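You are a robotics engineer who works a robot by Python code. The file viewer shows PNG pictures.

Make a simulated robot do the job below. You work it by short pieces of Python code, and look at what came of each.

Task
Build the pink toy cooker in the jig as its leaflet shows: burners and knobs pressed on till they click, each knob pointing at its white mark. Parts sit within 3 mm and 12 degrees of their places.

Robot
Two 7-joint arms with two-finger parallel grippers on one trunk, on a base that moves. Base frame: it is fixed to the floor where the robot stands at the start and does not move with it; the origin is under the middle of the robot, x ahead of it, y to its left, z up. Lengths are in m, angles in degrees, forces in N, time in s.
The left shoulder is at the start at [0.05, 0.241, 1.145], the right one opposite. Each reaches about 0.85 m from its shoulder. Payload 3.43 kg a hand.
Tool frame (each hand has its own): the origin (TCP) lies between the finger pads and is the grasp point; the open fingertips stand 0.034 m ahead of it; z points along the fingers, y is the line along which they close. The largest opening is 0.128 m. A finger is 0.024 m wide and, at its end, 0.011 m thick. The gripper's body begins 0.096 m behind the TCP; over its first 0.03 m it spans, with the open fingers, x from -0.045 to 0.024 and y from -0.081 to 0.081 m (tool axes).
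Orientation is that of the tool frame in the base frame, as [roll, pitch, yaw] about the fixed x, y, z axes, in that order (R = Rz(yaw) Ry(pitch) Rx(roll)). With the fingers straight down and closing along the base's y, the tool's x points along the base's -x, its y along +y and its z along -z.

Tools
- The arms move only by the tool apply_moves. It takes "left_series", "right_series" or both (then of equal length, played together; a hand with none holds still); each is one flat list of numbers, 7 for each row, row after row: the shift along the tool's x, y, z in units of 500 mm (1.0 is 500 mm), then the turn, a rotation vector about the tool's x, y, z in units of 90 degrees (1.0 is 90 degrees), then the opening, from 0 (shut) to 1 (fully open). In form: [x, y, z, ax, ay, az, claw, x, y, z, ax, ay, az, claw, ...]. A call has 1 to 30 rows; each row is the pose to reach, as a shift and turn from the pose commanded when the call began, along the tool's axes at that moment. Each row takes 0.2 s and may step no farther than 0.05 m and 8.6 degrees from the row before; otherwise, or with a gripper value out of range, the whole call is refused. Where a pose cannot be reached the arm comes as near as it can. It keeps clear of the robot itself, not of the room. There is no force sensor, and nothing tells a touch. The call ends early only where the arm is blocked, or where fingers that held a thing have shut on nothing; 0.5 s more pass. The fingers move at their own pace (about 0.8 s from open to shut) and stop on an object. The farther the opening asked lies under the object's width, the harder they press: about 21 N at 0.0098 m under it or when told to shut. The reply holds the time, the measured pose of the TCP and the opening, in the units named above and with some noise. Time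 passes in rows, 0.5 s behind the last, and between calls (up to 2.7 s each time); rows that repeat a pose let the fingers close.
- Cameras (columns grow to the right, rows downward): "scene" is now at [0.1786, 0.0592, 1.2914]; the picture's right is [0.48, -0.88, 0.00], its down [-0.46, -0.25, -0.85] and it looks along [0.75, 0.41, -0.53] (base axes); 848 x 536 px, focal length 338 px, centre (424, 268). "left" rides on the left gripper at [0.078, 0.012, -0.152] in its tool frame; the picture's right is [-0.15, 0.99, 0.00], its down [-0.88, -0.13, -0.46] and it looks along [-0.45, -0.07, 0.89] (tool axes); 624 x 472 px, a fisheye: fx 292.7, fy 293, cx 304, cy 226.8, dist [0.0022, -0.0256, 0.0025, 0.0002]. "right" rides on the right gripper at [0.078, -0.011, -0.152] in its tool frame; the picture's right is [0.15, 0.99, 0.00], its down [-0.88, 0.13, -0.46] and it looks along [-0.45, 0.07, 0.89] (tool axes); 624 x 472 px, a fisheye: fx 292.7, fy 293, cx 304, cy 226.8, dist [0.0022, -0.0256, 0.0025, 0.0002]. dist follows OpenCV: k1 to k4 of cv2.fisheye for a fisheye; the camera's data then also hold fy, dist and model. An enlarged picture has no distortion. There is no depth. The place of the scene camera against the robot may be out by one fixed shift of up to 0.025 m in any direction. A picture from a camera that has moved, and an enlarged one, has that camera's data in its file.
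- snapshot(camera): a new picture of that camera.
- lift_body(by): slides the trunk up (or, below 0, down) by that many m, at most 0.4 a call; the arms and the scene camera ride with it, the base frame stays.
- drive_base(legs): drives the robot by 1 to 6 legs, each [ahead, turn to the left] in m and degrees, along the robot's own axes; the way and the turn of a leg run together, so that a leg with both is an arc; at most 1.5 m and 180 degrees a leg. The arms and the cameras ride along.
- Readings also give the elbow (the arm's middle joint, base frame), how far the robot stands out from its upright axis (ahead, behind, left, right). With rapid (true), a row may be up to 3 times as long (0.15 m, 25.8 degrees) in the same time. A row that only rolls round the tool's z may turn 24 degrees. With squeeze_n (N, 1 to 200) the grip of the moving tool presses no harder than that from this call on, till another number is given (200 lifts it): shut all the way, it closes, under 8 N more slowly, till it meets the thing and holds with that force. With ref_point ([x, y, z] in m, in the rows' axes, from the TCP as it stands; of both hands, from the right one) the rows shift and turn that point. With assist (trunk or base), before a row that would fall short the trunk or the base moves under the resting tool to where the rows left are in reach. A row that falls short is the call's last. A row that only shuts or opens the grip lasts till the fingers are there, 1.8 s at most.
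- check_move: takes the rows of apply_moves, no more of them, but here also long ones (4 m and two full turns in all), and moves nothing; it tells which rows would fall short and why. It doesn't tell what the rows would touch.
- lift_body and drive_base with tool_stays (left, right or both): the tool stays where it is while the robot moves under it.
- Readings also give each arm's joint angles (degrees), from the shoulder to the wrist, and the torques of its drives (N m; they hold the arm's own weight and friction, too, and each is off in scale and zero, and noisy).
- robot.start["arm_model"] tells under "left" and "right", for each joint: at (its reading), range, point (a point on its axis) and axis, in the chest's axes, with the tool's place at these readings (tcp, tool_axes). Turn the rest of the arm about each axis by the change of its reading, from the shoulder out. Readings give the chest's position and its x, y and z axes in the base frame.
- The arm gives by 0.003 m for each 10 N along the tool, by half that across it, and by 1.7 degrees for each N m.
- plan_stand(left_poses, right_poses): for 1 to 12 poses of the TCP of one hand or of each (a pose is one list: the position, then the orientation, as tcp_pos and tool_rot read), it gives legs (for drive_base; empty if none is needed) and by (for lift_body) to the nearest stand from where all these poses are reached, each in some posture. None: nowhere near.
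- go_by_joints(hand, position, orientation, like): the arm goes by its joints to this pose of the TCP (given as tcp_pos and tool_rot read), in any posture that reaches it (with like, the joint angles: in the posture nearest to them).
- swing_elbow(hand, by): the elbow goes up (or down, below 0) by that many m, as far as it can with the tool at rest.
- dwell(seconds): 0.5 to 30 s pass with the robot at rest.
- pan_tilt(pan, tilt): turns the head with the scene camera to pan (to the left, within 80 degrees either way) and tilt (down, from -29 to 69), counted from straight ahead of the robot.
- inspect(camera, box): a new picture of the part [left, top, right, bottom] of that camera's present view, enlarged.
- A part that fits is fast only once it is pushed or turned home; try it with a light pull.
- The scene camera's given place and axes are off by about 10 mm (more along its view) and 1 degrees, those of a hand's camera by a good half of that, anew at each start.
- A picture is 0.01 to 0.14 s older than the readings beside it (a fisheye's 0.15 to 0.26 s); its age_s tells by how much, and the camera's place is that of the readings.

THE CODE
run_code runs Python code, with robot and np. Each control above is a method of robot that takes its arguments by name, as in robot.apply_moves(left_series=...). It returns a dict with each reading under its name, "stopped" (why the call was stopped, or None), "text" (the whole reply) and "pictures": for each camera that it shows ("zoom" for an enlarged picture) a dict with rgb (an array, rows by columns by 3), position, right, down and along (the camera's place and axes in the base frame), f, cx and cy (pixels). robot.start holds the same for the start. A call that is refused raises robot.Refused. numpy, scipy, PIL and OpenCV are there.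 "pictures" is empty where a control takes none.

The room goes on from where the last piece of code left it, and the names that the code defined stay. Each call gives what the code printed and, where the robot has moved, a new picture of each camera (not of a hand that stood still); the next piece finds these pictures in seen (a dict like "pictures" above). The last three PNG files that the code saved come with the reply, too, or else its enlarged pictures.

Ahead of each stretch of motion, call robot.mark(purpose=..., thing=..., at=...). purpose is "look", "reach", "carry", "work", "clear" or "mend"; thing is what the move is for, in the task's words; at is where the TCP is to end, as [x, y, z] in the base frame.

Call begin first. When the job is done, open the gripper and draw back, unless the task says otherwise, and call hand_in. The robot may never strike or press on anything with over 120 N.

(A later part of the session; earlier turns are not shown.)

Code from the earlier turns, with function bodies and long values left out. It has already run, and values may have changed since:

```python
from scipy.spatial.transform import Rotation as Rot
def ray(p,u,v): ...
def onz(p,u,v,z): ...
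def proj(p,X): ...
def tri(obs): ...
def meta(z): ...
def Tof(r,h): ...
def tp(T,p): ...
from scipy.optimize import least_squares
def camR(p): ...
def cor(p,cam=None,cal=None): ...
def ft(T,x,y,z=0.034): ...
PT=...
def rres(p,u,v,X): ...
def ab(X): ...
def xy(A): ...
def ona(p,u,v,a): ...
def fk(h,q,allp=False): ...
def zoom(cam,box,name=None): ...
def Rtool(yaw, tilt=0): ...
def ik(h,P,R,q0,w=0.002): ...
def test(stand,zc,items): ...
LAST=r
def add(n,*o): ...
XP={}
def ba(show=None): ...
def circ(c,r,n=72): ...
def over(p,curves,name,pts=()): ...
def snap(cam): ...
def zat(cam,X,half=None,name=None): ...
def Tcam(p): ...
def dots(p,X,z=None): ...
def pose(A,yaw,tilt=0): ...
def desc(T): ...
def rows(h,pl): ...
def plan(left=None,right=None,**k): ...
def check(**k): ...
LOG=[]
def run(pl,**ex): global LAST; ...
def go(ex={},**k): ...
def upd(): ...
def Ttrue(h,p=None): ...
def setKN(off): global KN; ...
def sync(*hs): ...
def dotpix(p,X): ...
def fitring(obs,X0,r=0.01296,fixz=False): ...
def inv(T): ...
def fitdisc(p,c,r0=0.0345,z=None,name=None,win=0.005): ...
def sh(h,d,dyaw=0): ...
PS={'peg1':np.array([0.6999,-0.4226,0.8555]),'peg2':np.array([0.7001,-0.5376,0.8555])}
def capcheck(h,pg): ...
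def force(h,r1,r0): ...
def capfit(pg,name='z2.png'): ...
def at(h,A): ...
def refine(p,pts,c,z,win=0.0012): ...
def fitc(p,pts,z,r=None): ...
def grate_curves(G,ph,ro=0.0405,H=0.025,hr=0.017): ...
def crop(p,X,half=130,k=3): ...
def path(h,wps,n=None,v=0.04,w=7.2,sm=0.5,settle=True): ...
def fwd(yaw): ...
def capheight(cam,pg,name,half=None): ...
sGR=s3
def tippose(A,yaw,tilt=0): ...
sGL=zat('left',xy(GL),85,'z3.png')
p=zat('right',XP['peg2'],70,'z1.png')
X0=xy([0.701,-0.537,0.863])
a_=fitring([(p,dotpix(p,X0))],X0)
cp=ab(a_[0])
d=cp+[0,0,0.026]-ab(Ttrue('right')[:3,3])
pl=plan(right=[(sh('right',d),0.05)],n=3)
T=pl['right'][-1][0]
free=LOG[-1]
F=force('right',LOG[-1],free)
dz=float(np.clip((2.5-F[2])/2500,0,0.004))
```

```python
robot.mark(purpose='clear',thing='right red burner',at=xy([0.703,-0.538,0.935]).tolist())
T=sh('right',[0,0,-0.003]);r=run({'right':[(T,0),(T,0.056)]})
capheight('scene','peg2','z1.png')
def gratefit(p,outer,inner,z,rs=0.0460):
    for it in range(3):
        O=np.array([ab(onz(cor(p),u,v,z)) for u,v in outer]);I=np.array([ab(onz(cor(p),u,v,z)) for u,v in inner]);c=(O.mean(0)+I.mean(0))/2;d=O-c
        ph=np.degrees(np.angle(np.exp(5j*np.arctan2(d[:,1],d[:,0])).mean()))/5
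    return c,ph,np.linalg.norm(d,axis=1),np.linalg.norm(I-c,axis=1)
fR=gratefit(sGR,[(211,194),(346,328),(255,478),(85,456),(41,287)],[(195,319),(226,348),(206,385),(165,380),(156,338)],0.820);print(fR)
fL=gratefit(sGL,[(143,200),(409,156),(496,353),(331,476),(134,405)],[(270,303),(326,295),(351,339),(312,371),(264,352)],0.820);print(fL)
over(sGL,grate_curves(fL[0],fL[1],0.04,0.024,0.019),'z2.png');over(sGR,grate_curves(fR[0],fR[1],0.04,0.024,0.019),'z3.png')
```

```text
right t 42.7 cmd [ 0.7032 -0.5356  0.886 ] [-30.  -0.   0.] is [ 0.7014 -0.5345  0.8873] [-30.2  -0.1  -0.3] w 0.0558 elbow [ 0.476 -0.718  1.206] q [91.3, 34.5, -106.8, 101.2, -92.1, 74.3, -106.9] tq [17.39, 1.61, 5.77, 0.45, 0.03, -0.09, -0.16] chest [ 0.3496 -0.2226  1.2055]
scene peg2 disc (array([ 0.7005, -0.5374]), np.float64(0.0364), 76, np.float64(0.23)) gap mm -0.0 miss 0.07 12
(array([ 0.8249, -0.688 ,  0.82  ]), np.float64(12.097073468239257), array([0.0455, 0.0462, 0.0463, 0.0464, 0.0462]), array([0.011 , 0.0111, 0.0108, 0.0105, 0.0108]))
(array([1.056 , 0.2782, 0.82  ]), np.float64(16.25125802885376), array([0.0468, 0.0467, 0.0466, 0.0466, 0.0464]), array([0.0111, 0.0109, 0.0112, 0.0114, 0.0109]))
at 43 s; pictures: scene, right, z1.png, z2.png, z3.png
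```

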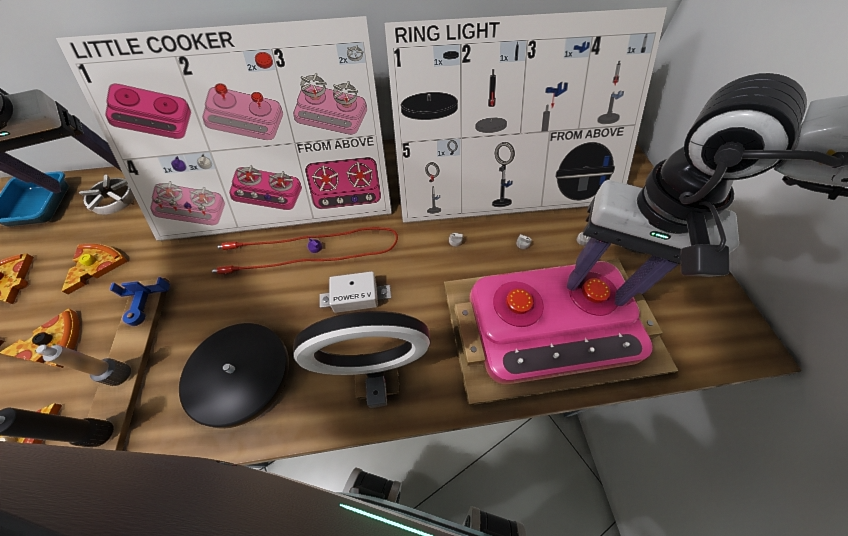

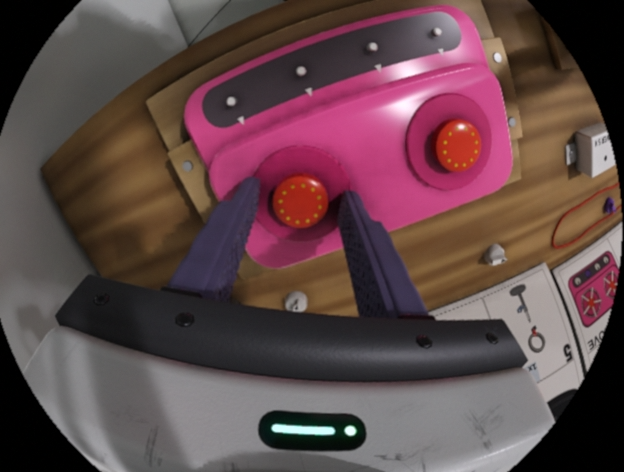

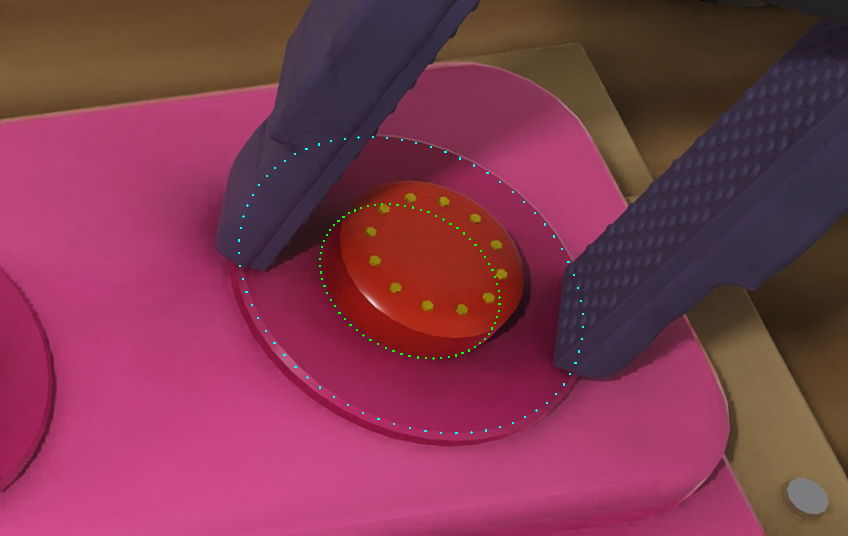

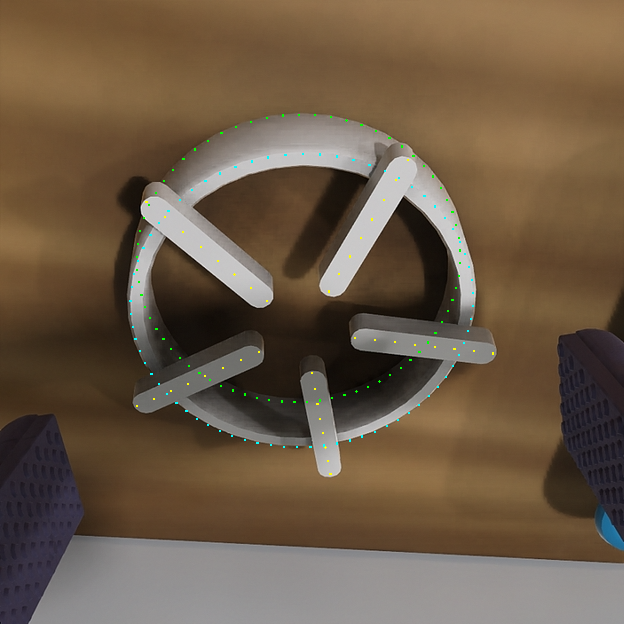

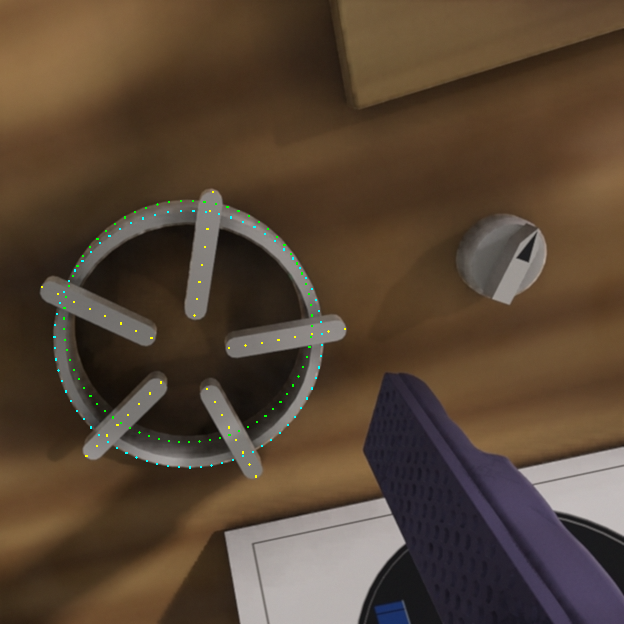

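```python
yR=fR[1]-36;GRg=fR[0][:2]+0.0045*fwd(yR)+[0.0005,-0.001]
yL=fL[1];GLg=fL[0][:2]-0.003*fwd(yL)
sync('left')
WR=[(pose([0.705,-0.539,0.935],-30),0.07),(pose([0.80,-0.665,0.925],-26),0.104),(pose([*GRg,0.89],yR),0.104),(pose([*GRg,0.836],yR),0.102)]
WL=[(tippose([*GLg,0.8045],yL,20),0.102)]
check(left=WL,right=WR)
robot.mark(purpose='reach',thing='grates',at=xy([*GRg,0.836]).tolist())
pl=plan(left=WL,right=WR,sm=0.35)
for h in pl: pl[h].append((pl[h][-1][0],0.0))
r=run(pl);upd()
print(desc(Ttrue('left')),desc(Ttrue('right')))
tL=zat('left',xy(fL[0]),85,'z1.png');tR=zat('right',xy(fR[0]),85,'z2.png')
```

```text
[10, 10] every row is in reach
left t 46.4 cmd [1.042  0.2741 0.8364] [16.3 20.  -0. ] is [1.0427 0.2733 0.8366] [16.3 20.2  0.1] w 0.0798 elbow [0.687 0.218 1.171] q [67.6, 77.1, -93.0, 52.8, 95.4, -47.9, 16.9] tq [7.65, 5.62, 5.29, -0.96, -0.05, 0.39, 0.03] chest [ 0.3507 -0.2225  1.2053]
right t 46.4 cmd [ 0.8295 -0.6908  0.836 ] [-23.9  -0.    0. ] is [ 0.829  -0.6914  0.838 ] [-24.2  -0.4  -0.2] w 0.0802 elbow [ 0.542 -0.647  1.152] q [80.8, 16.8, -101.9, 36.1, -83.5, 74.6, -160.3] tq [24.1, 1.64, 3.73, -0.59, 0.04, -0.01, -0.17] chest [ 0.3507 -0.2225  1.2053]
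(array([1.0421, 0.2739, 0.8368]), array([16.3, 20.1, -0.1])) (array([ 0.8291, -0.6908,  0.8369]), array([-24.1,  -0.2,  -0.3]))
at 46 s; pictures: scene, right, left, z1.png, z2.png
```

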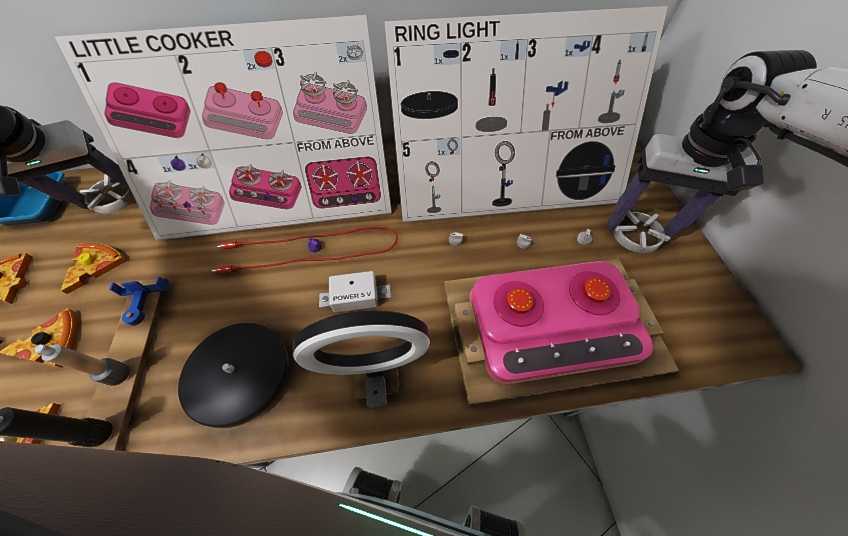

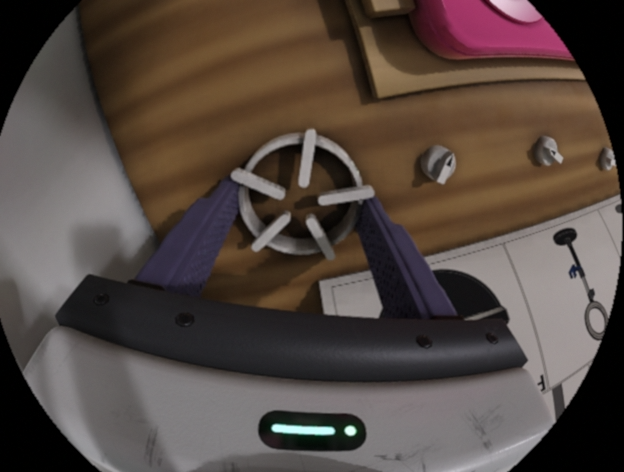

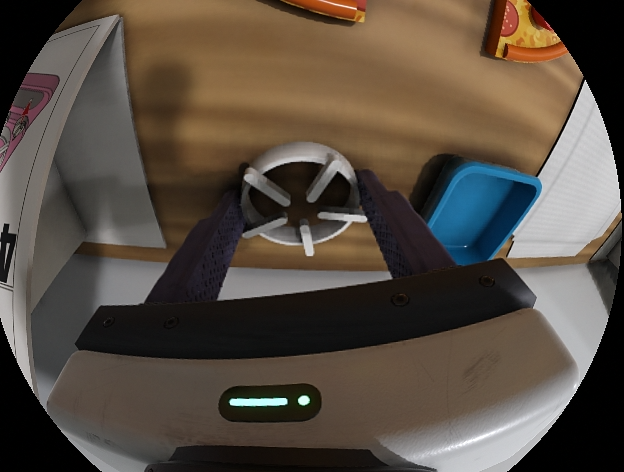

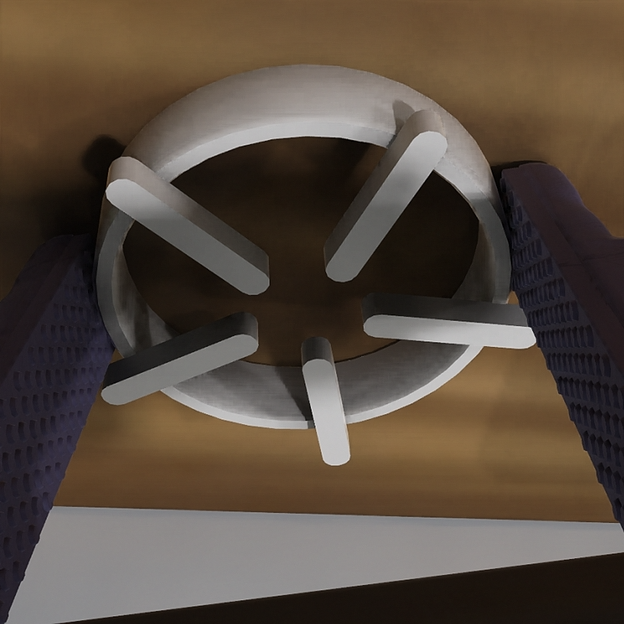

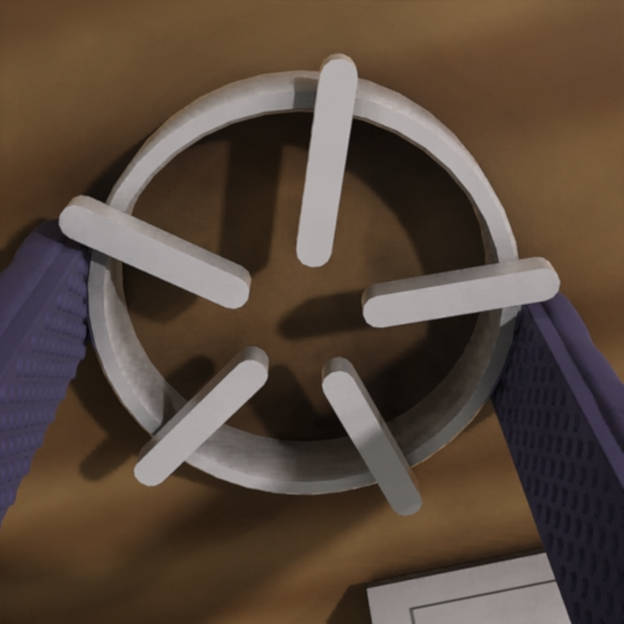

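```python
def gratepnp(p,outer,inner,c0,ph0,ro=0.0463,ri=0.0108):
    q=cor(p);O=np.array([ab(onz(q,u,v,c0[2])) for u,v in outer]);d=O-O.mean(0)
    ks=np.round((np.degrees(np.arctan2(d[:,1],d[:,0]))-ph0)/72);t=np.radians(72*ks);U=np.stack([np.cos(t),np.sin(t),0*t],1);M=np.vstack([U*ro,U*ri]);px=np.array(outer+inner,float)
    f=lambda x:(proj(q,xy(Rot.from_euler('zyx',x[3:],degrees=True).apply(M)+x[:3]))-px).ravel()
    s=least_squares(f,[*c0,ph0,0,0],x_scale=[.001]*3+[1]*3);return s.x[:3],s.x[3:].round(1),round(s.fun.std(),1)
gR=gratepnp(tR,[(340,57),(560,283),(413,514),(138,480),(60,217)],[(312,267),(364,313),(330,372),(266,365),(250,300)],fR[0],12)
gL=gratepnp(tL,[(109,185),(437,132),(537,338),(340,465),(102,397)],[(266,290),(333,281),(364,325),(318,358),(258,341)],fL[0],16)
INH={'right':tp(inv(Ttrue('right')),xy(gR[0])),'left':tp(inv(Ttrue('left')),xy(gL[0]))};print(gR,gL,INH)
def objpose(h,A,yaw,tilt=0):
    T=pose(A,yaw,tilt);T[:3,3]-=T[:3,:3]@INH[h];return T
yRp=-24.1-gR[1][0]
hov=objpose('right',[0.7025,-0.536,0.8465+0.024+0.009],yRp);print(desc(hov))
WR=[(pose([0.826,-0.688,0.93],-25),0),(pose([0.712,-0.548,0.94],yRp),0),(hov,0)]
WL=[(pose([1.035,0.275,0.88],yL,20),0),(pose([0.885,0.275,0.98],yL,20),0),(pose([0.82,0.15,1.01],12,20),0),(pose([0.81,-0.15,1.0],4,20),0)]
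check(left=WL,right=WR,v=0.045)
robot.mark(purpose='carry',thing='right grate',at=(hov[:3,3]-[0,0,0.009]).tolist())
r=go(left=WL,right=WR,v=0.045);upd();free=LOG[-1]
def gratecheck(h,pg):
    T=Ttrue(h);c=ab(tp(T,INH[h]));print('true',*desc(T),'grate',c)
    p=zat(h,xy(c),85);s=zat('scene',xy(PS[pg]),60)
    X0=xy([*PS[pg][:2],0.8615]);px=dotpix(p,X0);a_=fitring([(p,px)],X0);b_=fitring([(p,px)],X0,fixz=True);print('cap in hand view',ab(a_[0]),ab(b_[0]),a_[1:],'need',(ab(b_[0])-c)[:2])
    over(p,grate_curves(c,0,0.0405,0.024,0.019),'z1.png');over(s,grate_curves(np.r_[PS[pg][:2],c[2]],0,0.0405,0.024,0.019),'z2.png');return p,s
p,s=gratecheck('right','peg2')
```

```text
(array([ 0.8248, -0.6895,  0.8203]), array([12.4,  0.2,  0.3]), np.float64(1.4)) (array([1.0548, 0.2769, 0.8218]), array([16.6,  0.3,  0.3]), np.float64(1.3)) {'right': array([ 0.0043, -0.0005,  0.0166]), 'left': array([-0.0071, -0.0006,  0.0185])}
(array([ 0.7063, -0.5382,  0.8961]), array([-36.5,  -0. ,   0. ]))
[17, 17] every row is in reach
left t 50.1 cmd [ 0.81 -0.15  1.  ] [ 4. 20. -0.] is [ 0.8095 -0.1477  0.9974] [ 3.8 20.  -0.3] w 0.0798 elbow [0.757 0.143 1.179] q [80.2, 59.4, -75.9, 135.2, 70.3, -101.1, 99.4] tq [8.07, 1.45, 6.02, 0.59, -0.44, 0.02, -0.03] chest [ 0.3499 -0.2219  1.206 ]
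right t 50.1 cmd [ 0.7063 -0.5382  0.8961] [-36.5  -0.    0. ] is [ 0.7054 -0.5377  0.8987] [-36.4  -0.2  -0.1] w 0.0802 elbow [ 0.481 -0.715  1.216] q [93.5, 34.3, -107.7, 100.5, -89.6, 74.2, -101.8] tq [18.88, 1.13, 6.03, 0.01, 0.04, -0.08, -0.14] chest [ 0.3499 -0.2219  1.206 ]
true [ 0.7058 -0.5384  0.8969] [-36.4  -0.4  -0.1] grate [ 0.7019 -0.5362  0.8803]
cap in hand view [ 0.7018 -0.535   0.8596] [ 0.7012 -0.5347  0.8615] (np.float64(0.07), 9) need [-0.0007  0.0015]
at 50 s; pictures: scene, right, left, z1.png, z2.png
```

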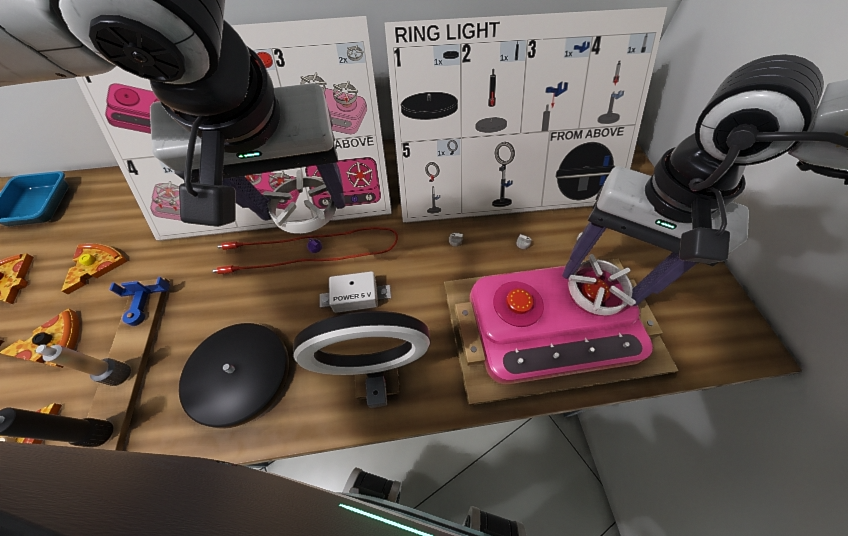

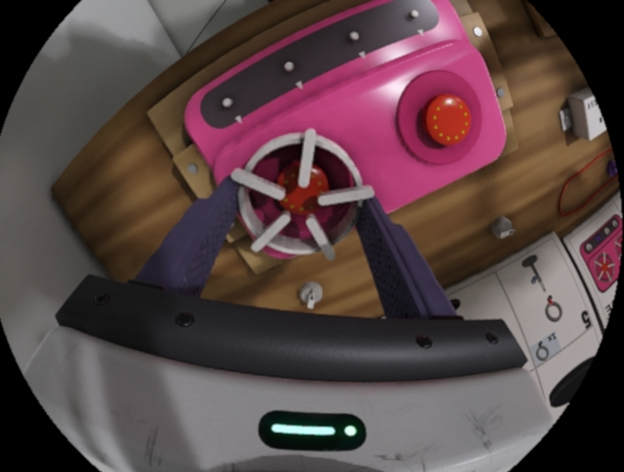

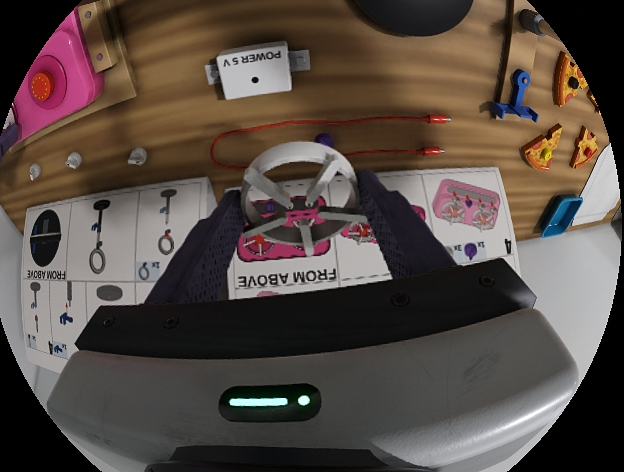

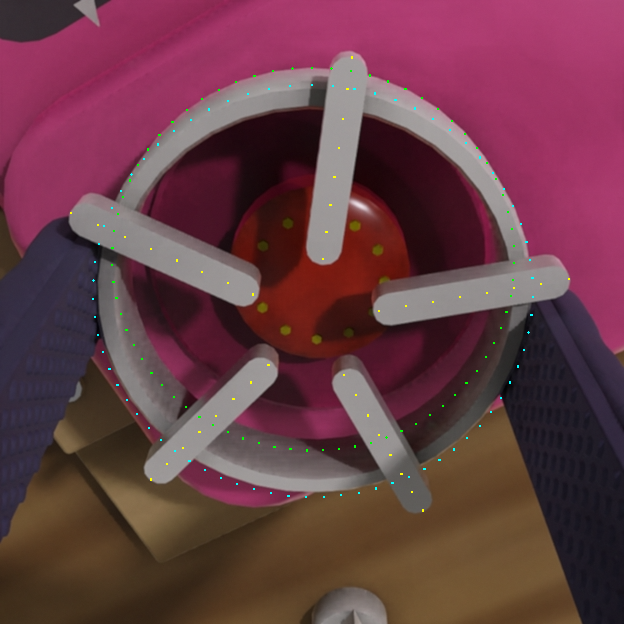

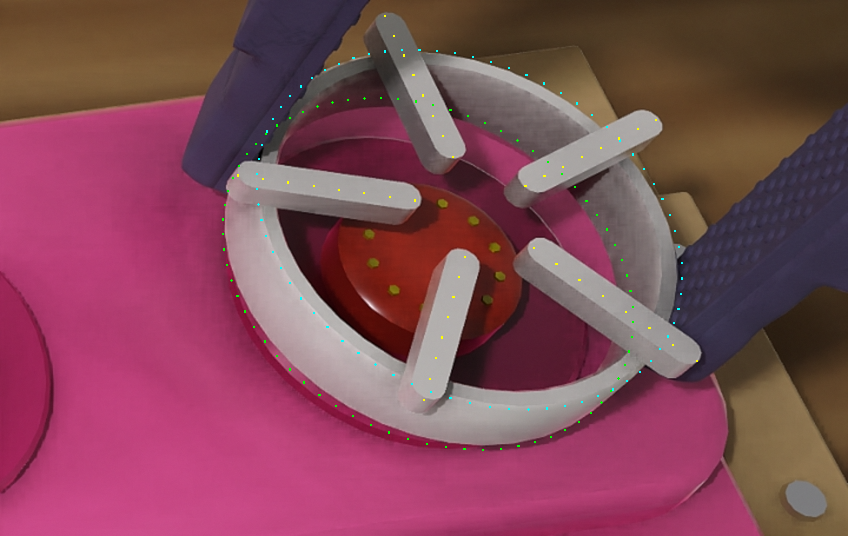

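```python
robot.mark(purpose='work',thing='right grate',at=(hov[:3,3]-[0,0,0.009]).tolist())
r=run({'right':[(sh('right',[-0.0004,0.0011,-z]),0) for z in (0.003,0.007,0.011,0.014,0.016)]});upd()
print(force('right',LOG[-1],free))
p,s=gratecheck('right','peg2')
s3=zoom('left',[2,60,82,160],'z3.png')
```

```text
right t 51.3 cmd [ 0.7059 -0.5371  0.8801] [-36.5  -0.    0. ] is [ 0.7044 -0.5368  0.8876] [-36.4  -0.2  -0.2] w 0.0802 elbow [ 0.48  -0.714  1.21 ] q [92.3, 33.8, -108.2, 99.9, -90.7, 73.3, -101.6] tq [13.49, 0.46, 4.13, -0.31, -0.3, -0.73, -0.07] chest [ 0.3491 -0.2211  1.2064]
[  3.    1.2 -11.4]
true [ 0.7043 -0.5367  0.8864] [-36.3  -0.4  -0.3] grate [ 0.7004 -0.5345  0.8698]
cap in hand view [ 0.7003 -0.5356  0.8614] [ 0.7002 -0.5356  0.8615] (np.float64(0.02), 6) need [-0.0002 -0.0011]
at 51 s; pictures: scene, right, z1.png, z2.png, z3.png
```

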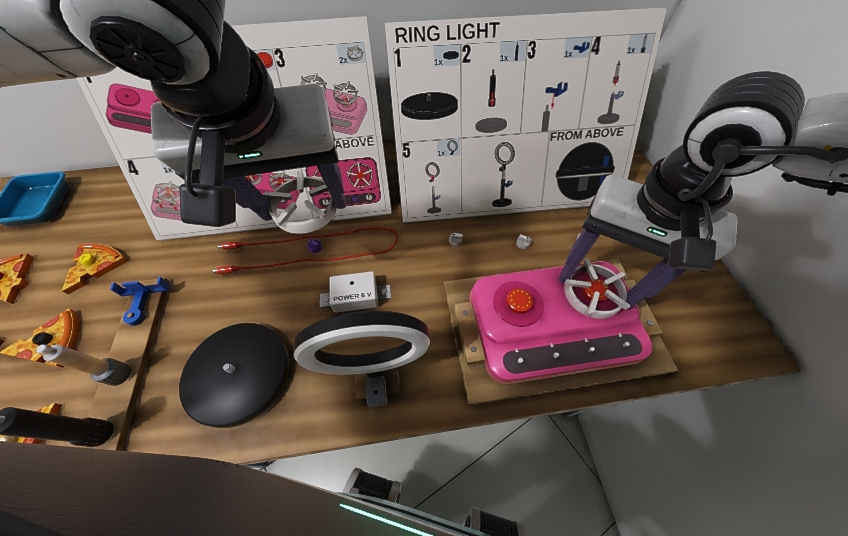

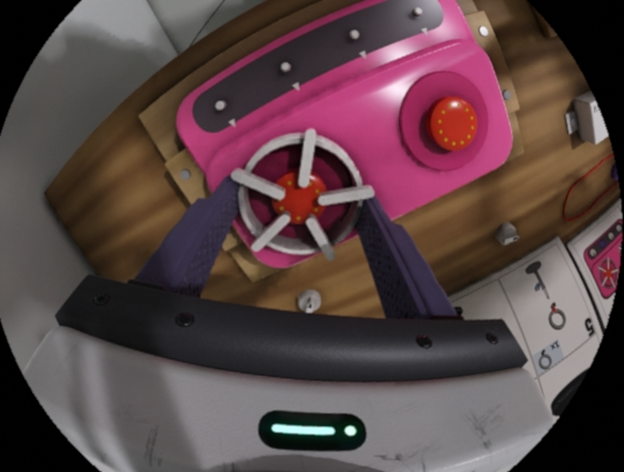

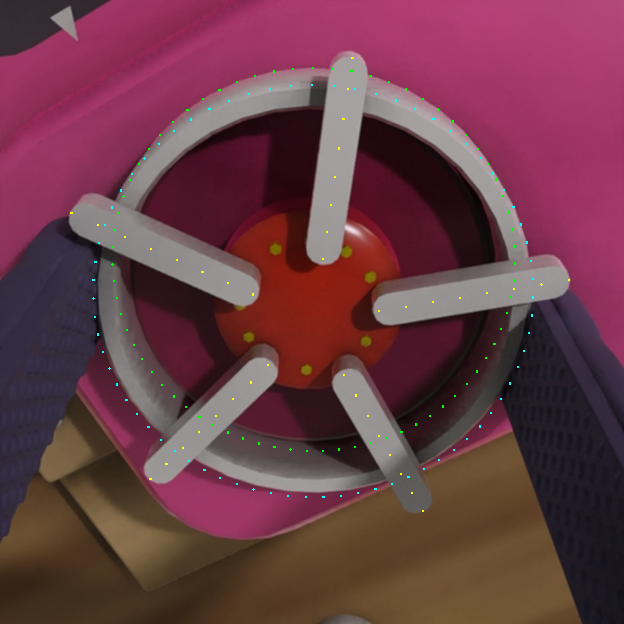

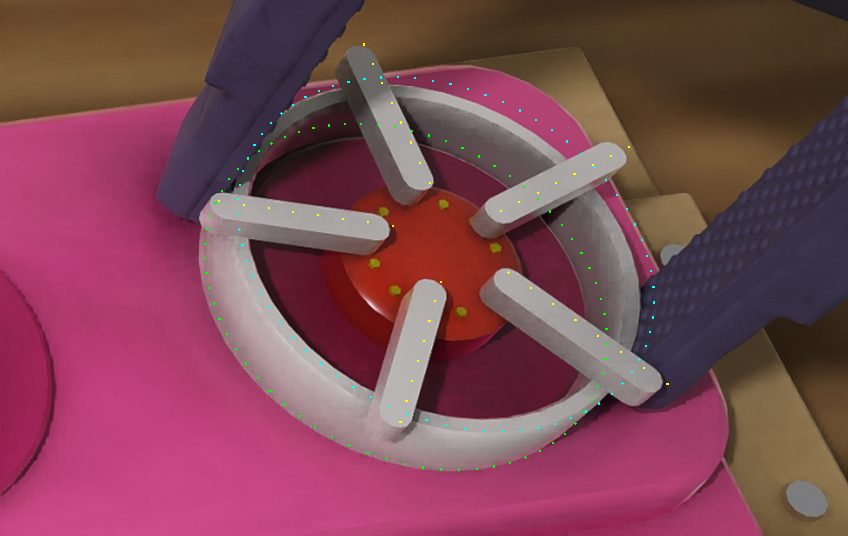

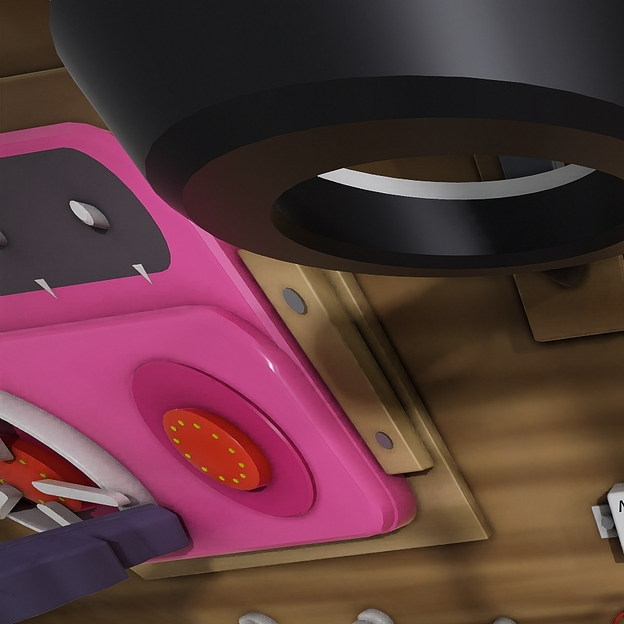

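```python
r=run({'right':[(sh('right',[0,-0.0006,z]),0) for z in (0.003,0.005,0.006)]});upd()
print(force('right',LOG[-1],free))
p,s=gratecheck('right','peg2')
```

```text
right t 52.2 cmd [ 0.7059 -0.5377  0.8861] [-36.5  -0.    0. ] is [ 0.7042 -0.5358  0.8871] [-36.4  -0.2  -0.1] w 0.0802 elbow [ 0.48  -0.718  1.21 ] q [92.4, 34.1, -108.1, 100.2, -90.7, 73.3, -101.5] tq [19.32, 1.12, 6.26, 0.18, 0.1, 0.04, -0.11] chest [ 0.3505 -0.2216  1.2071]
[-0.6 -0.1  1.4]
true [ 0.7055 -0.5382  0.8873] [-36.4  -0.3  -0.1] grate [ 0.7016 -0.5361  0.8708]
cap in hand view [ 0.7016 -0.5363  0.8622] [ 0.7018 -0.5364  0.8615] (np.float64(0.01), 6) need [ 0.0002 -0.0004]
at 52 s; pictures: scene, z1.png, z2.png
```

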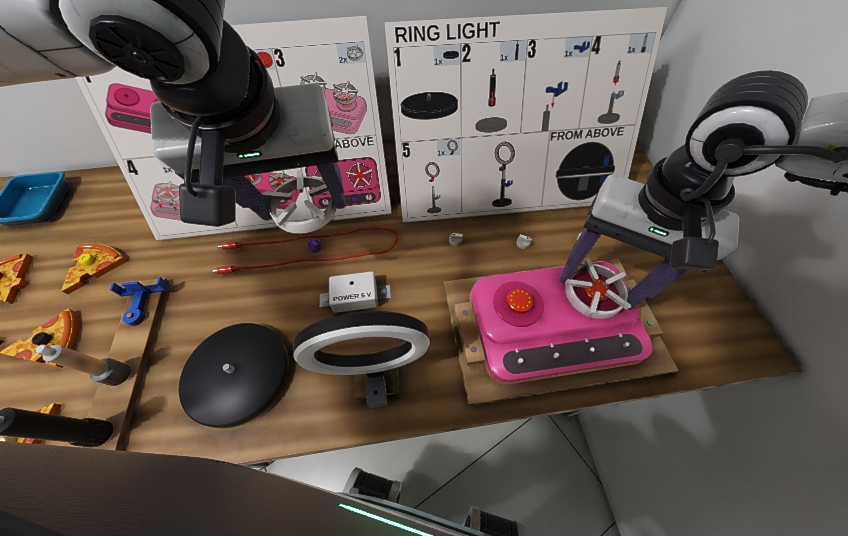

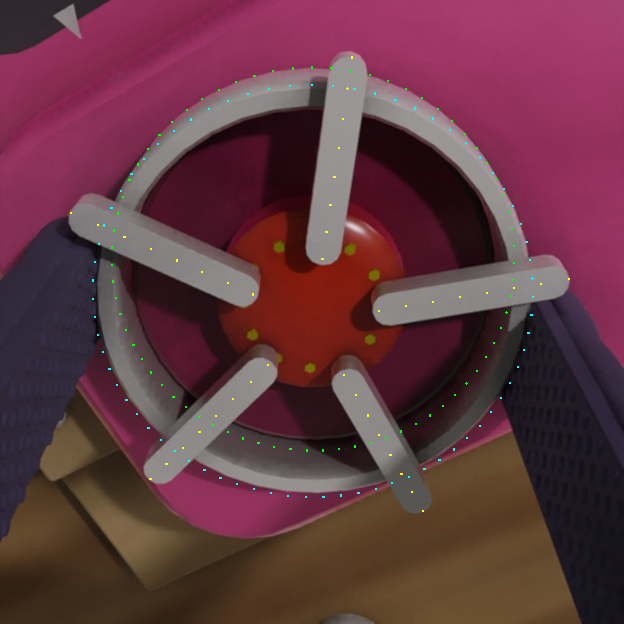

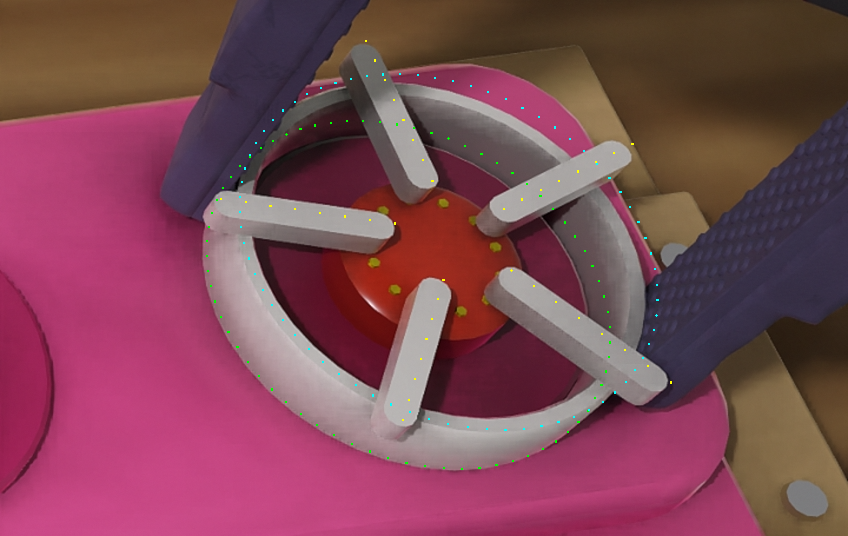

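```python
T=sh('right',[0,0,-0.003])
r=run({'right':[(sh('right',[0,0,z]),0) for z in (-0.004,-0.008,-0.009,-0.005,-0.003)]+[(T,0.098)]});upd()
print(force('right',LOG[-1],free))
s=zat('scene',xy(PS['peg2']),60);over(s,grate_curves(np.r_[PS['peg2'][:2],0.8685],0,0.0405,0.023,0.018),'z1.png')
u1=zoom('scene',[440,205,610,275],'z2.png')
u2=zoom('left',[15,130,165,200],'z3.png')
```

```text
right t 53.9 cmd [ 0.7059 -0.5377  0.8831] [-36.5  -0.    0. ] is [ 0.7034 -0.5378  0.8853] [-36.4  -0.2  -0.1] w 0.098 elbow [ 0.482 -0.715  1.209] q [92.1, 34.0, -108.1, 100.0, -91.0, 73.2, -101.5] tq [18.33, 1.5, 5.88, 0.17, -0.02, -0.1, -0.13] chest [ 0.3504 -0.2215  1.2072]
[ 0.1 -0.  -0.8]
at 54 s; pictures: scene, right, z1.png, z2.png, z3.png
```

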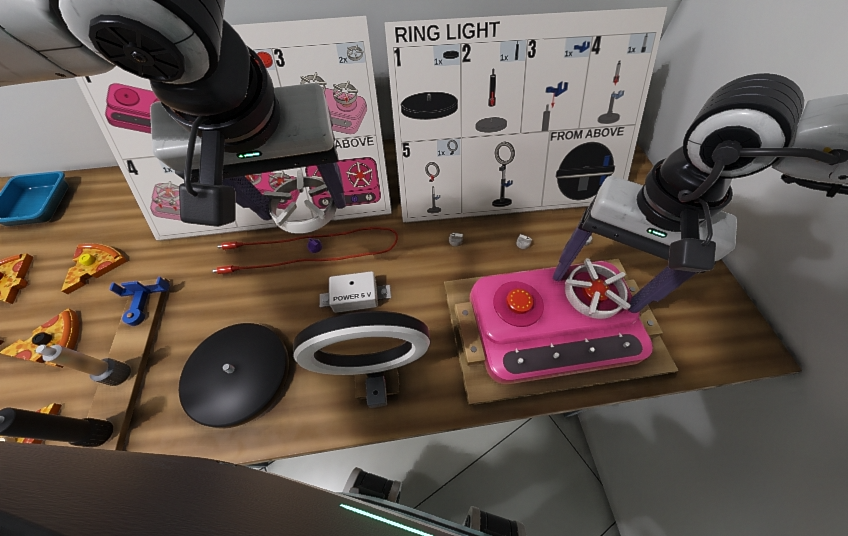

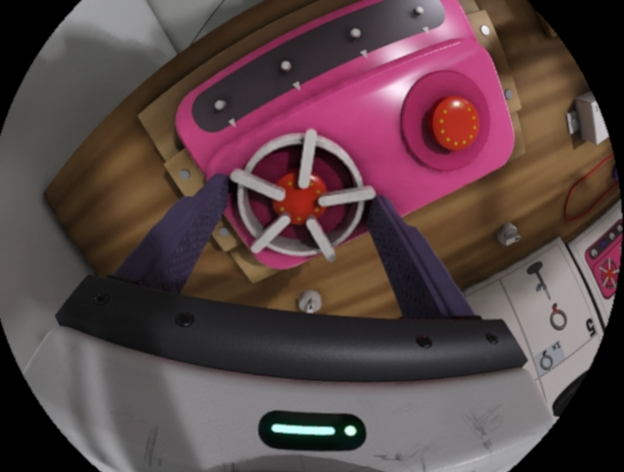

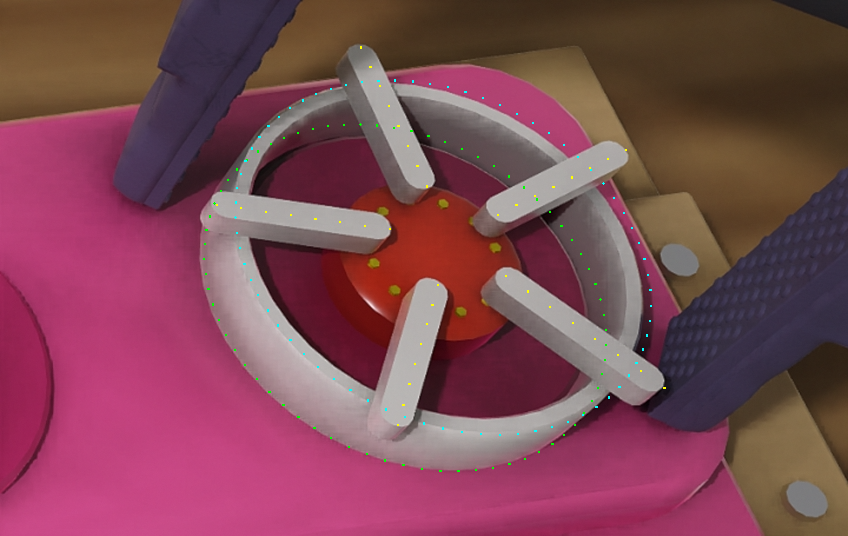

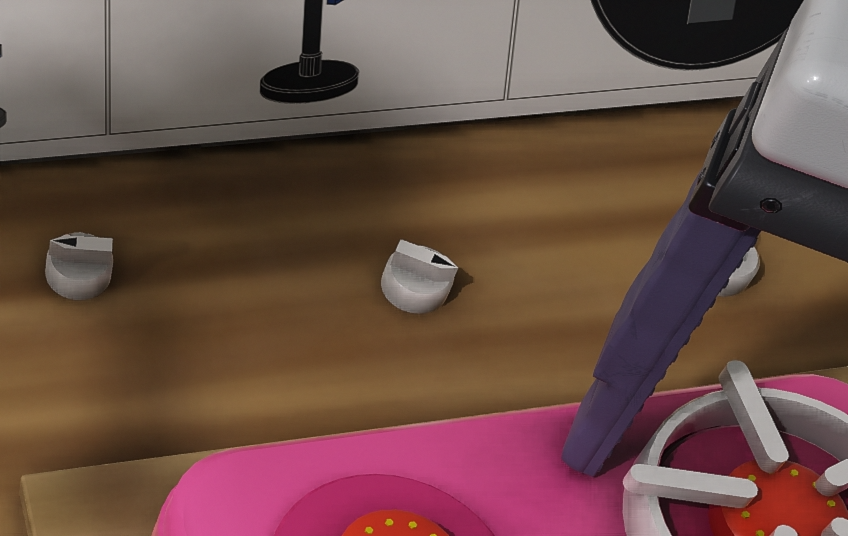

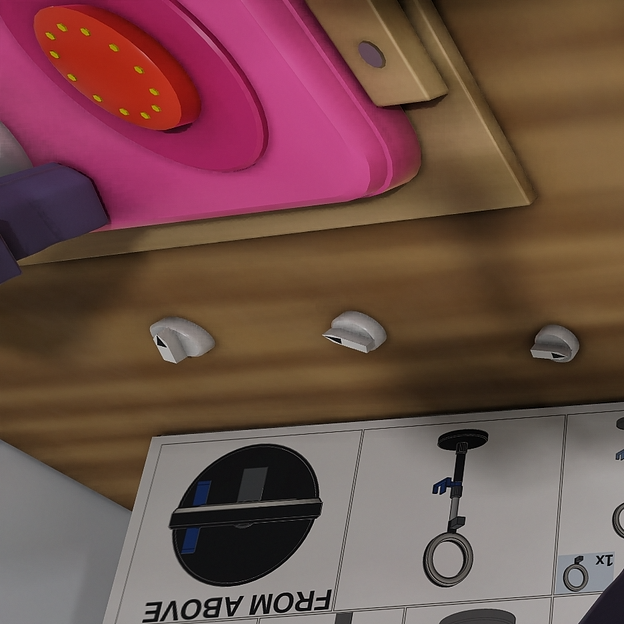

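```python
add('w1t',(u1,50,241),(u2,570,356));add('w1b',(u1,112.5,244.5),(u2,530,354))
add('w2t',(u1,458,267),(u2,322,337));add('w2b',(u1,398.5,246),(u2,367,349))
add('w3t',(u2,155,334),(sGR,538,229));add('w3b',(u2,170,361.5),(sGR,502,302))
KB={}
for n in ('w1','w2','w3','p'):
    t=tri([(cor(p),u,v) for p,u,v in PT[n+'t']]);b=tri([(cor(p),u,v) for p,u,v in PT[n+'b']]);print(n,ab(t[0]),t[1],ab(b[0]),b[1])
    o=[]
    for (p,u,v),(p2,u2_,v2) in zip(PT[n+'t'],PT[n+'b']):
        A=ab(onz(cor(p),u,v,0.8175));B=ab(onz(cor(p2),u2_,v2,0.8175));d=A-B;o.append([*((A+B)/2)[:2],np.degrees(np.arctan2(d[1],d[0])),np.linalg.norm(d)])
    print(np.array(o));KB[n]=np.median(o,0)
def chestT(r):
    T=np.eye(4);T[:3,:3]=np.array(r['chest axes']).T;T[:3,3]=r['chest position'];return T
def sim(h,Ts,q=None):
    C=chestT(LAST);q=np.array(LAST[h+'_joint angles']) if q is None else q
    for T in Ts:
        M=inv(C)@T;q,e=ik(h,M[:3,3],M[:3,:3],q);print(*desc(T),q.round(0),round(e,4),'elbow',ab(tp(C,fk(h,q,True)[2][3])).round(3))
    return q
sim('right',[pose([0.624,-0.556,0.88],-180)])
sim('right',[pose([0.70,-0.54,0.89],-36),pose([0.825,-0.59,0.85],-36),pose([0.70,-0.57,0.93],-110),pose([0.624,-0.556,0.88],-180)],np.array([115,28,-135,100,-70,55,-100.]))
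sim('left',[pose([0.70,-0.42,0.89],0),pose([0.624,-0.506,0.88],0),pose([0.624,-0.556,0.88],0),pose([0.858,-0.365,0.845],84)])
```

```text
w1 [ 0.8592 -0.3531  0.8163] [0.0006, 0.0005, 0.0023, 0.0008, 0.0031] [ 0.8564 -0.3761  0.8134] [0.0004, 0.0015, 0.0005, 0.0001, 0.0017]
[[ 0.8557 -0.3644 77.5893  0.0224]
 [ 0.8561 -0.3642 74.4637  0.0232]
 [ 0.856  -0.3621 84.7525  0.018 ]
 [ 0.8558 -0.3643 77.5182  0.0218]
 [ 0.8582 -0.3618 79.9107  0.0246]]
w2 [ 0.8291 -0.4934  0.8135] [0.0011, 0.0017, 0.0002, 0.0029] [ 0.8415 -0.4755  0.8126] [0.0006, 0.0016, 0.0003, 0.002]
[[   0.8314   -0.4826 -124.9219    0.0218]
 [   0.8319   -0.4825 -123.391     0.0219]
 [   0.8322   -0.4825 -123.6427    0.0213]
 [   0.8358   -0.4805 -118.775     0.0224]]
w3 [ 0.8162 -0.5855  0.816 ] [0.0015, 0.0023, 0.0022, 0.0013] [ 0.8349 -0.5975  0.8161] [0.0018, 0.0012, 0.0019, 0.0011]
[[  0.8231  -0.591  148.317    0.0207]
 [  0.8235  -0.591  146.4148   0.0246]
 [  0.827   -0.5891 147.9189   0.0214]
 [  0.8261  -0.5912 147.6309   0.0214]]
p [ 0.884  -0.1105  0.8222] [0.0004, 0.0007, 0.0011] [ 0.8684 -0.1256  0.8226] [0.0008, 0.001, 0.0002]
[[ 0.88   -0.116  44.5962  0.0207]
 [ 0.878  -0.1165 46.6867  0.0223]
 [ 0.8805 -0.115  41.273   0.0222]]
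[ 0.624 -0.556  0.88 ] [180.  -0.   0.] [  88.   49. -105.  118.  -99.   76.   46.] 0.0 elbow [ 0.41  -0.752  1.193]
[ 0.7  -0.54  0.89] [-36.  -0.   0.] [ 112.   25. -135.  102.  -74.   53. -105.] 0.0 elbow [ 0.5   -0.679  1.302]
[ 0.825 -0.59   0.85 ] [-36.  -0.   0.] [  94.   13. -127.   57.  -65.   62. -131.] 0.0 elbow [ 0.558 -0.634  1.217]
[ 0.7  -0.57  0.93] [-110.   -0.    0.] [ 119.   28. -138.  101.  -67.   55.  -39.] 0.0 elbow [ 0.477 -0.685  1.331]
[ 0.624 -0.556  0.88 ] [180.  -0.   0.] [ 118.   32. -144.  118.  -83.   47.   47.] 0.0 elbow [ 0.459 -0.704  1.32 ]
[ 0.7  -0.42  0.89] [ 0. -0.  0.] [ 71.   6. -83.  91.  71. -95. 107.] 0.0 elbow [ 0.767 -0.128  1.106]
[ 0.624 -0.506  0.88 ] [ 0. -0.  0.] [ 70. -14. -85.  74.  68. -93. 110.] 0.0 elbow [ 0.711 -0.218  1.105]
[ 0.624 -0.556  0.88 ] [ 0. -0.  0.] [ 75. -20. -90.  62.  75. -86. 106.] 0.0141 elbow [ 0.694 -0.246  1.132]
[ 0.858 -0.365  0.845] [84. -0.  0.] [ 57.  12. -59.  72.  52. -99. 156.] 0.0 elbow [ 0.752 -0.085  1.048]
at 54 s; pictures: none, as the robot has not moved
```

```python
K3=np.array([0.826,-0.591]);y3=147.7-180
hov=objpose('left',[0.7010,-0.4212,0.8465+0.024+0.009],-0.3,20);print(desc(hov))
WR=[(pose([0.706,-0.538,0.94],-36.5),0.098),(pose([0.815,-0.586,0.925],-33),0.04),(pose([*K3,0.864],y3),0.024)]
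WL=[(pose([0.785,-0.35,0.975],1,20),0),(pose([0.692,-0.415,0.94],-0.3,20),0),(hov,0)]
c=check(left=WL,right=WR)
if c.get('every row is in reach') is not None or 'every row is in reach' in c['text']:
    robot.mark(purpose='carry',thing='left grate',at=(hov[:3,3]-[0,0,0.009]).tolist())
    r=go(left=WL,right=WR,sm=0.4);upd();freeL=LOG[-1]
    p,s=gratecheck('left','peg1')
    v3=zat('right',xy([*K3,0.816]),50,'z3.png')
```

```text
(array([ 0.688 , -0.4205,  0.8945]), array([-0.3, 20. , -0. ]))
[12, 12] every row is in reach
left t 56.8 cmd [ 0.688  -0.4205  0.8945] [-0.3 20.  -0. ] is [ 0.6863 -0.4199  0.8925] [-0.6 20.4 -0.1] w 0.0798 elbow [ 0.759 -0.165  1.14 ] q [78.6, -0.4, -96.7, 100.0, 60.8, -97.1, 124.4] tq [11.27, -1.63, 6.83, 1.36, -0.28, -0.25, 0.02] chest [ 0.3492 -0.2214  1.2058]
right t 56.8 cmd [ 0.826 -0.591  0.864] [-32.3  -0.    0. ] is [ 0.8239 -0.5893  0.8648] [-32.4  -0.3   0.1] w 0.0237 elbow [ 0.541 -0.656  1.181] q [86.3, 18.1, -105.2, 58.7, -84.2, 74.3, -131.1] tq [23.75, 1.56, 5.19, -0.17, -0.02, -0.14, -0.13] chest [ 0.3492 -0.2214  1.2058]
true [ 0.6874 -0.4197  0.8933] [-0.6 20.3 -0.1] grate [ 0.7005 -0.4205  0.8784]
cap in hand view [ 0.7026 -0.4203  0.8639] [ 0.7049 -0.4207  0.8615] (np.float64(0.0), 2) need [ 0.0044 -0.0002]
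at 57 s; pictures: scene, right, left, z1.png, z2.png, z3.png
```

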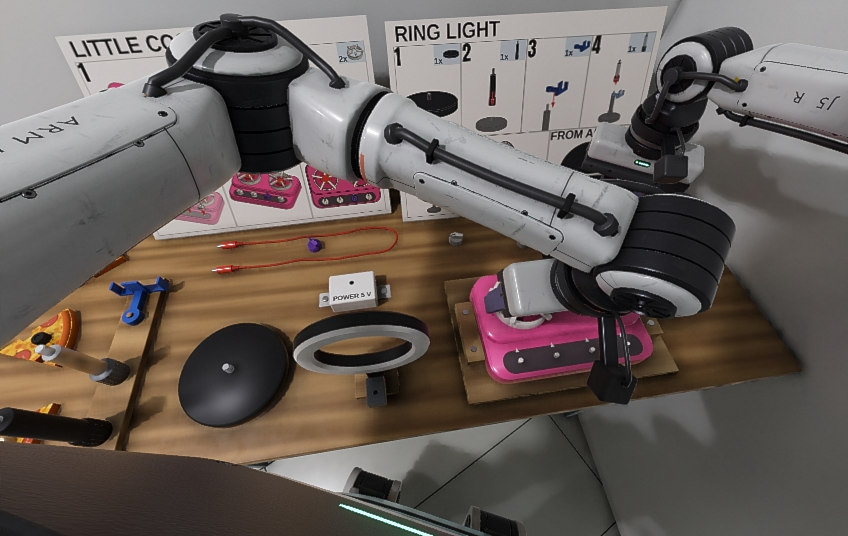

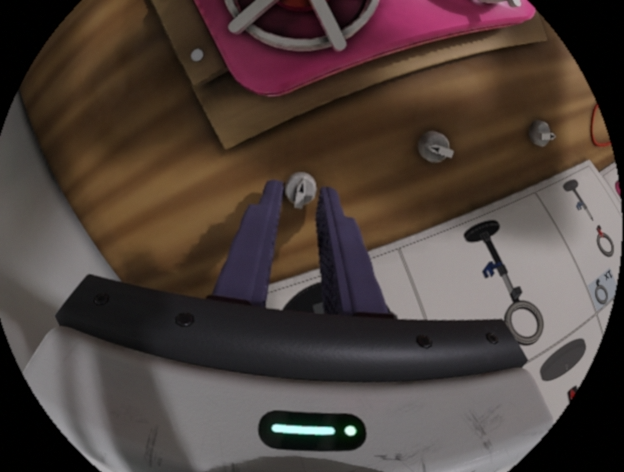

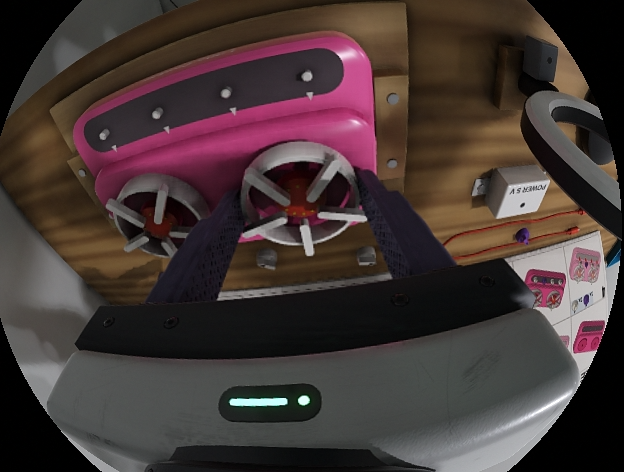

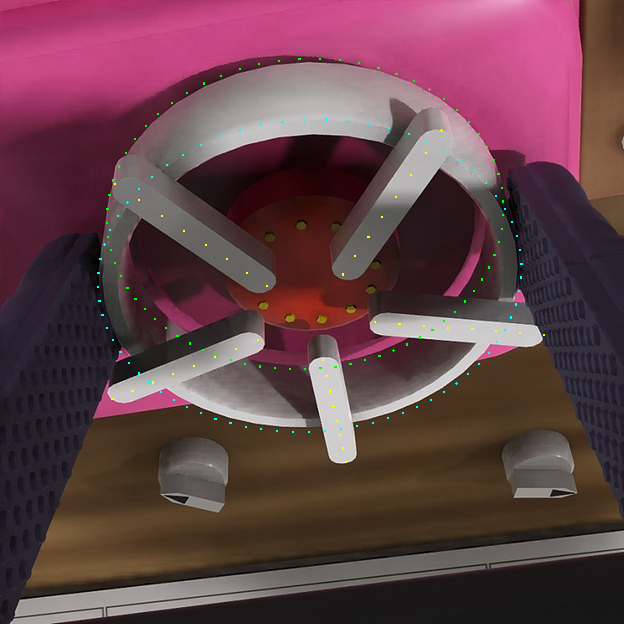

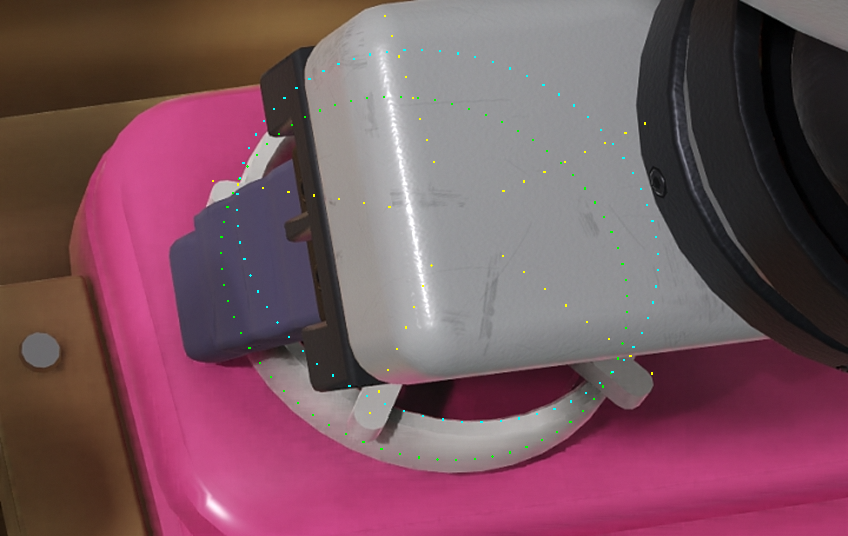

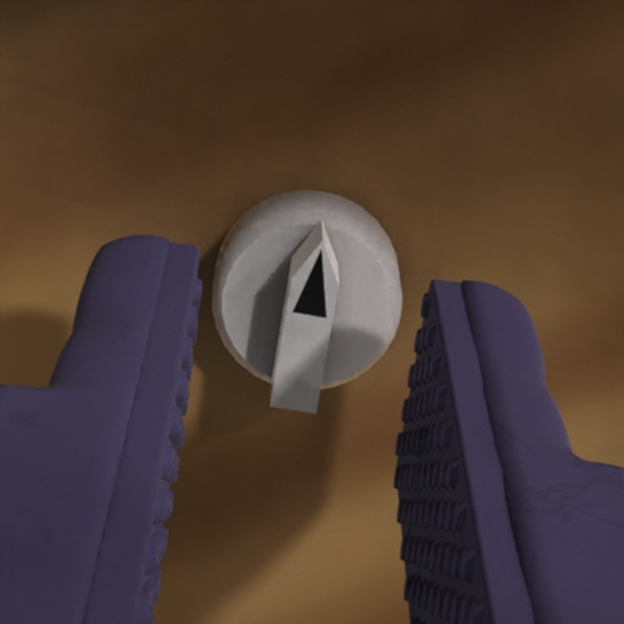

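```python
px=[(302,224),(270,237),(263,305),(290,317),(321,318),(351,309),(372,290),(375,264)]
X0=xy([0.70,-0.4226,0.8615]);c=ab(tp(Ttrue('left'),INH['left']))
a_=fitring([(p,px)],X0);b_=fitring([(p,px)],X0,fixz=True);print(ab(a_[0]),a_[1:],ab(b_[0])-c)
g=gratepnp(p,[(114,183),(441,129),(542,336),(345,463),(108,395)],[(272,288),(338,279),(370,322),(323,356),(264,339)],c,0);print(g)
for uv in [(366,429),(652,381),(214,183)]: print(ab(onz(cor(s),*uv,c[2]-0.001))[:2]-PS['peg1'][:2])
print([0.0463*fwd(a) for a in (144,-144,72)])
```

```text
[ 0.7027 -0.4202  0.8636] (np.float64(0.18), 8) [ 0.0041  0.0001 -0.0169]
(array([ 0.7009, -0.4207,  0.8779]), array([-0.2, -0.2,  0.3]), np.float64(1.4))
[-0.0398  0.0283]
[-0.0383 -0.0269]
[0.0142 0.0434]
[array([-0.0375,  0.0272]), array([-0.0375, -0.0272]), array([0.0143, 0.044 ])]
at 57 s; pictures: none, as the robot has not moved
```

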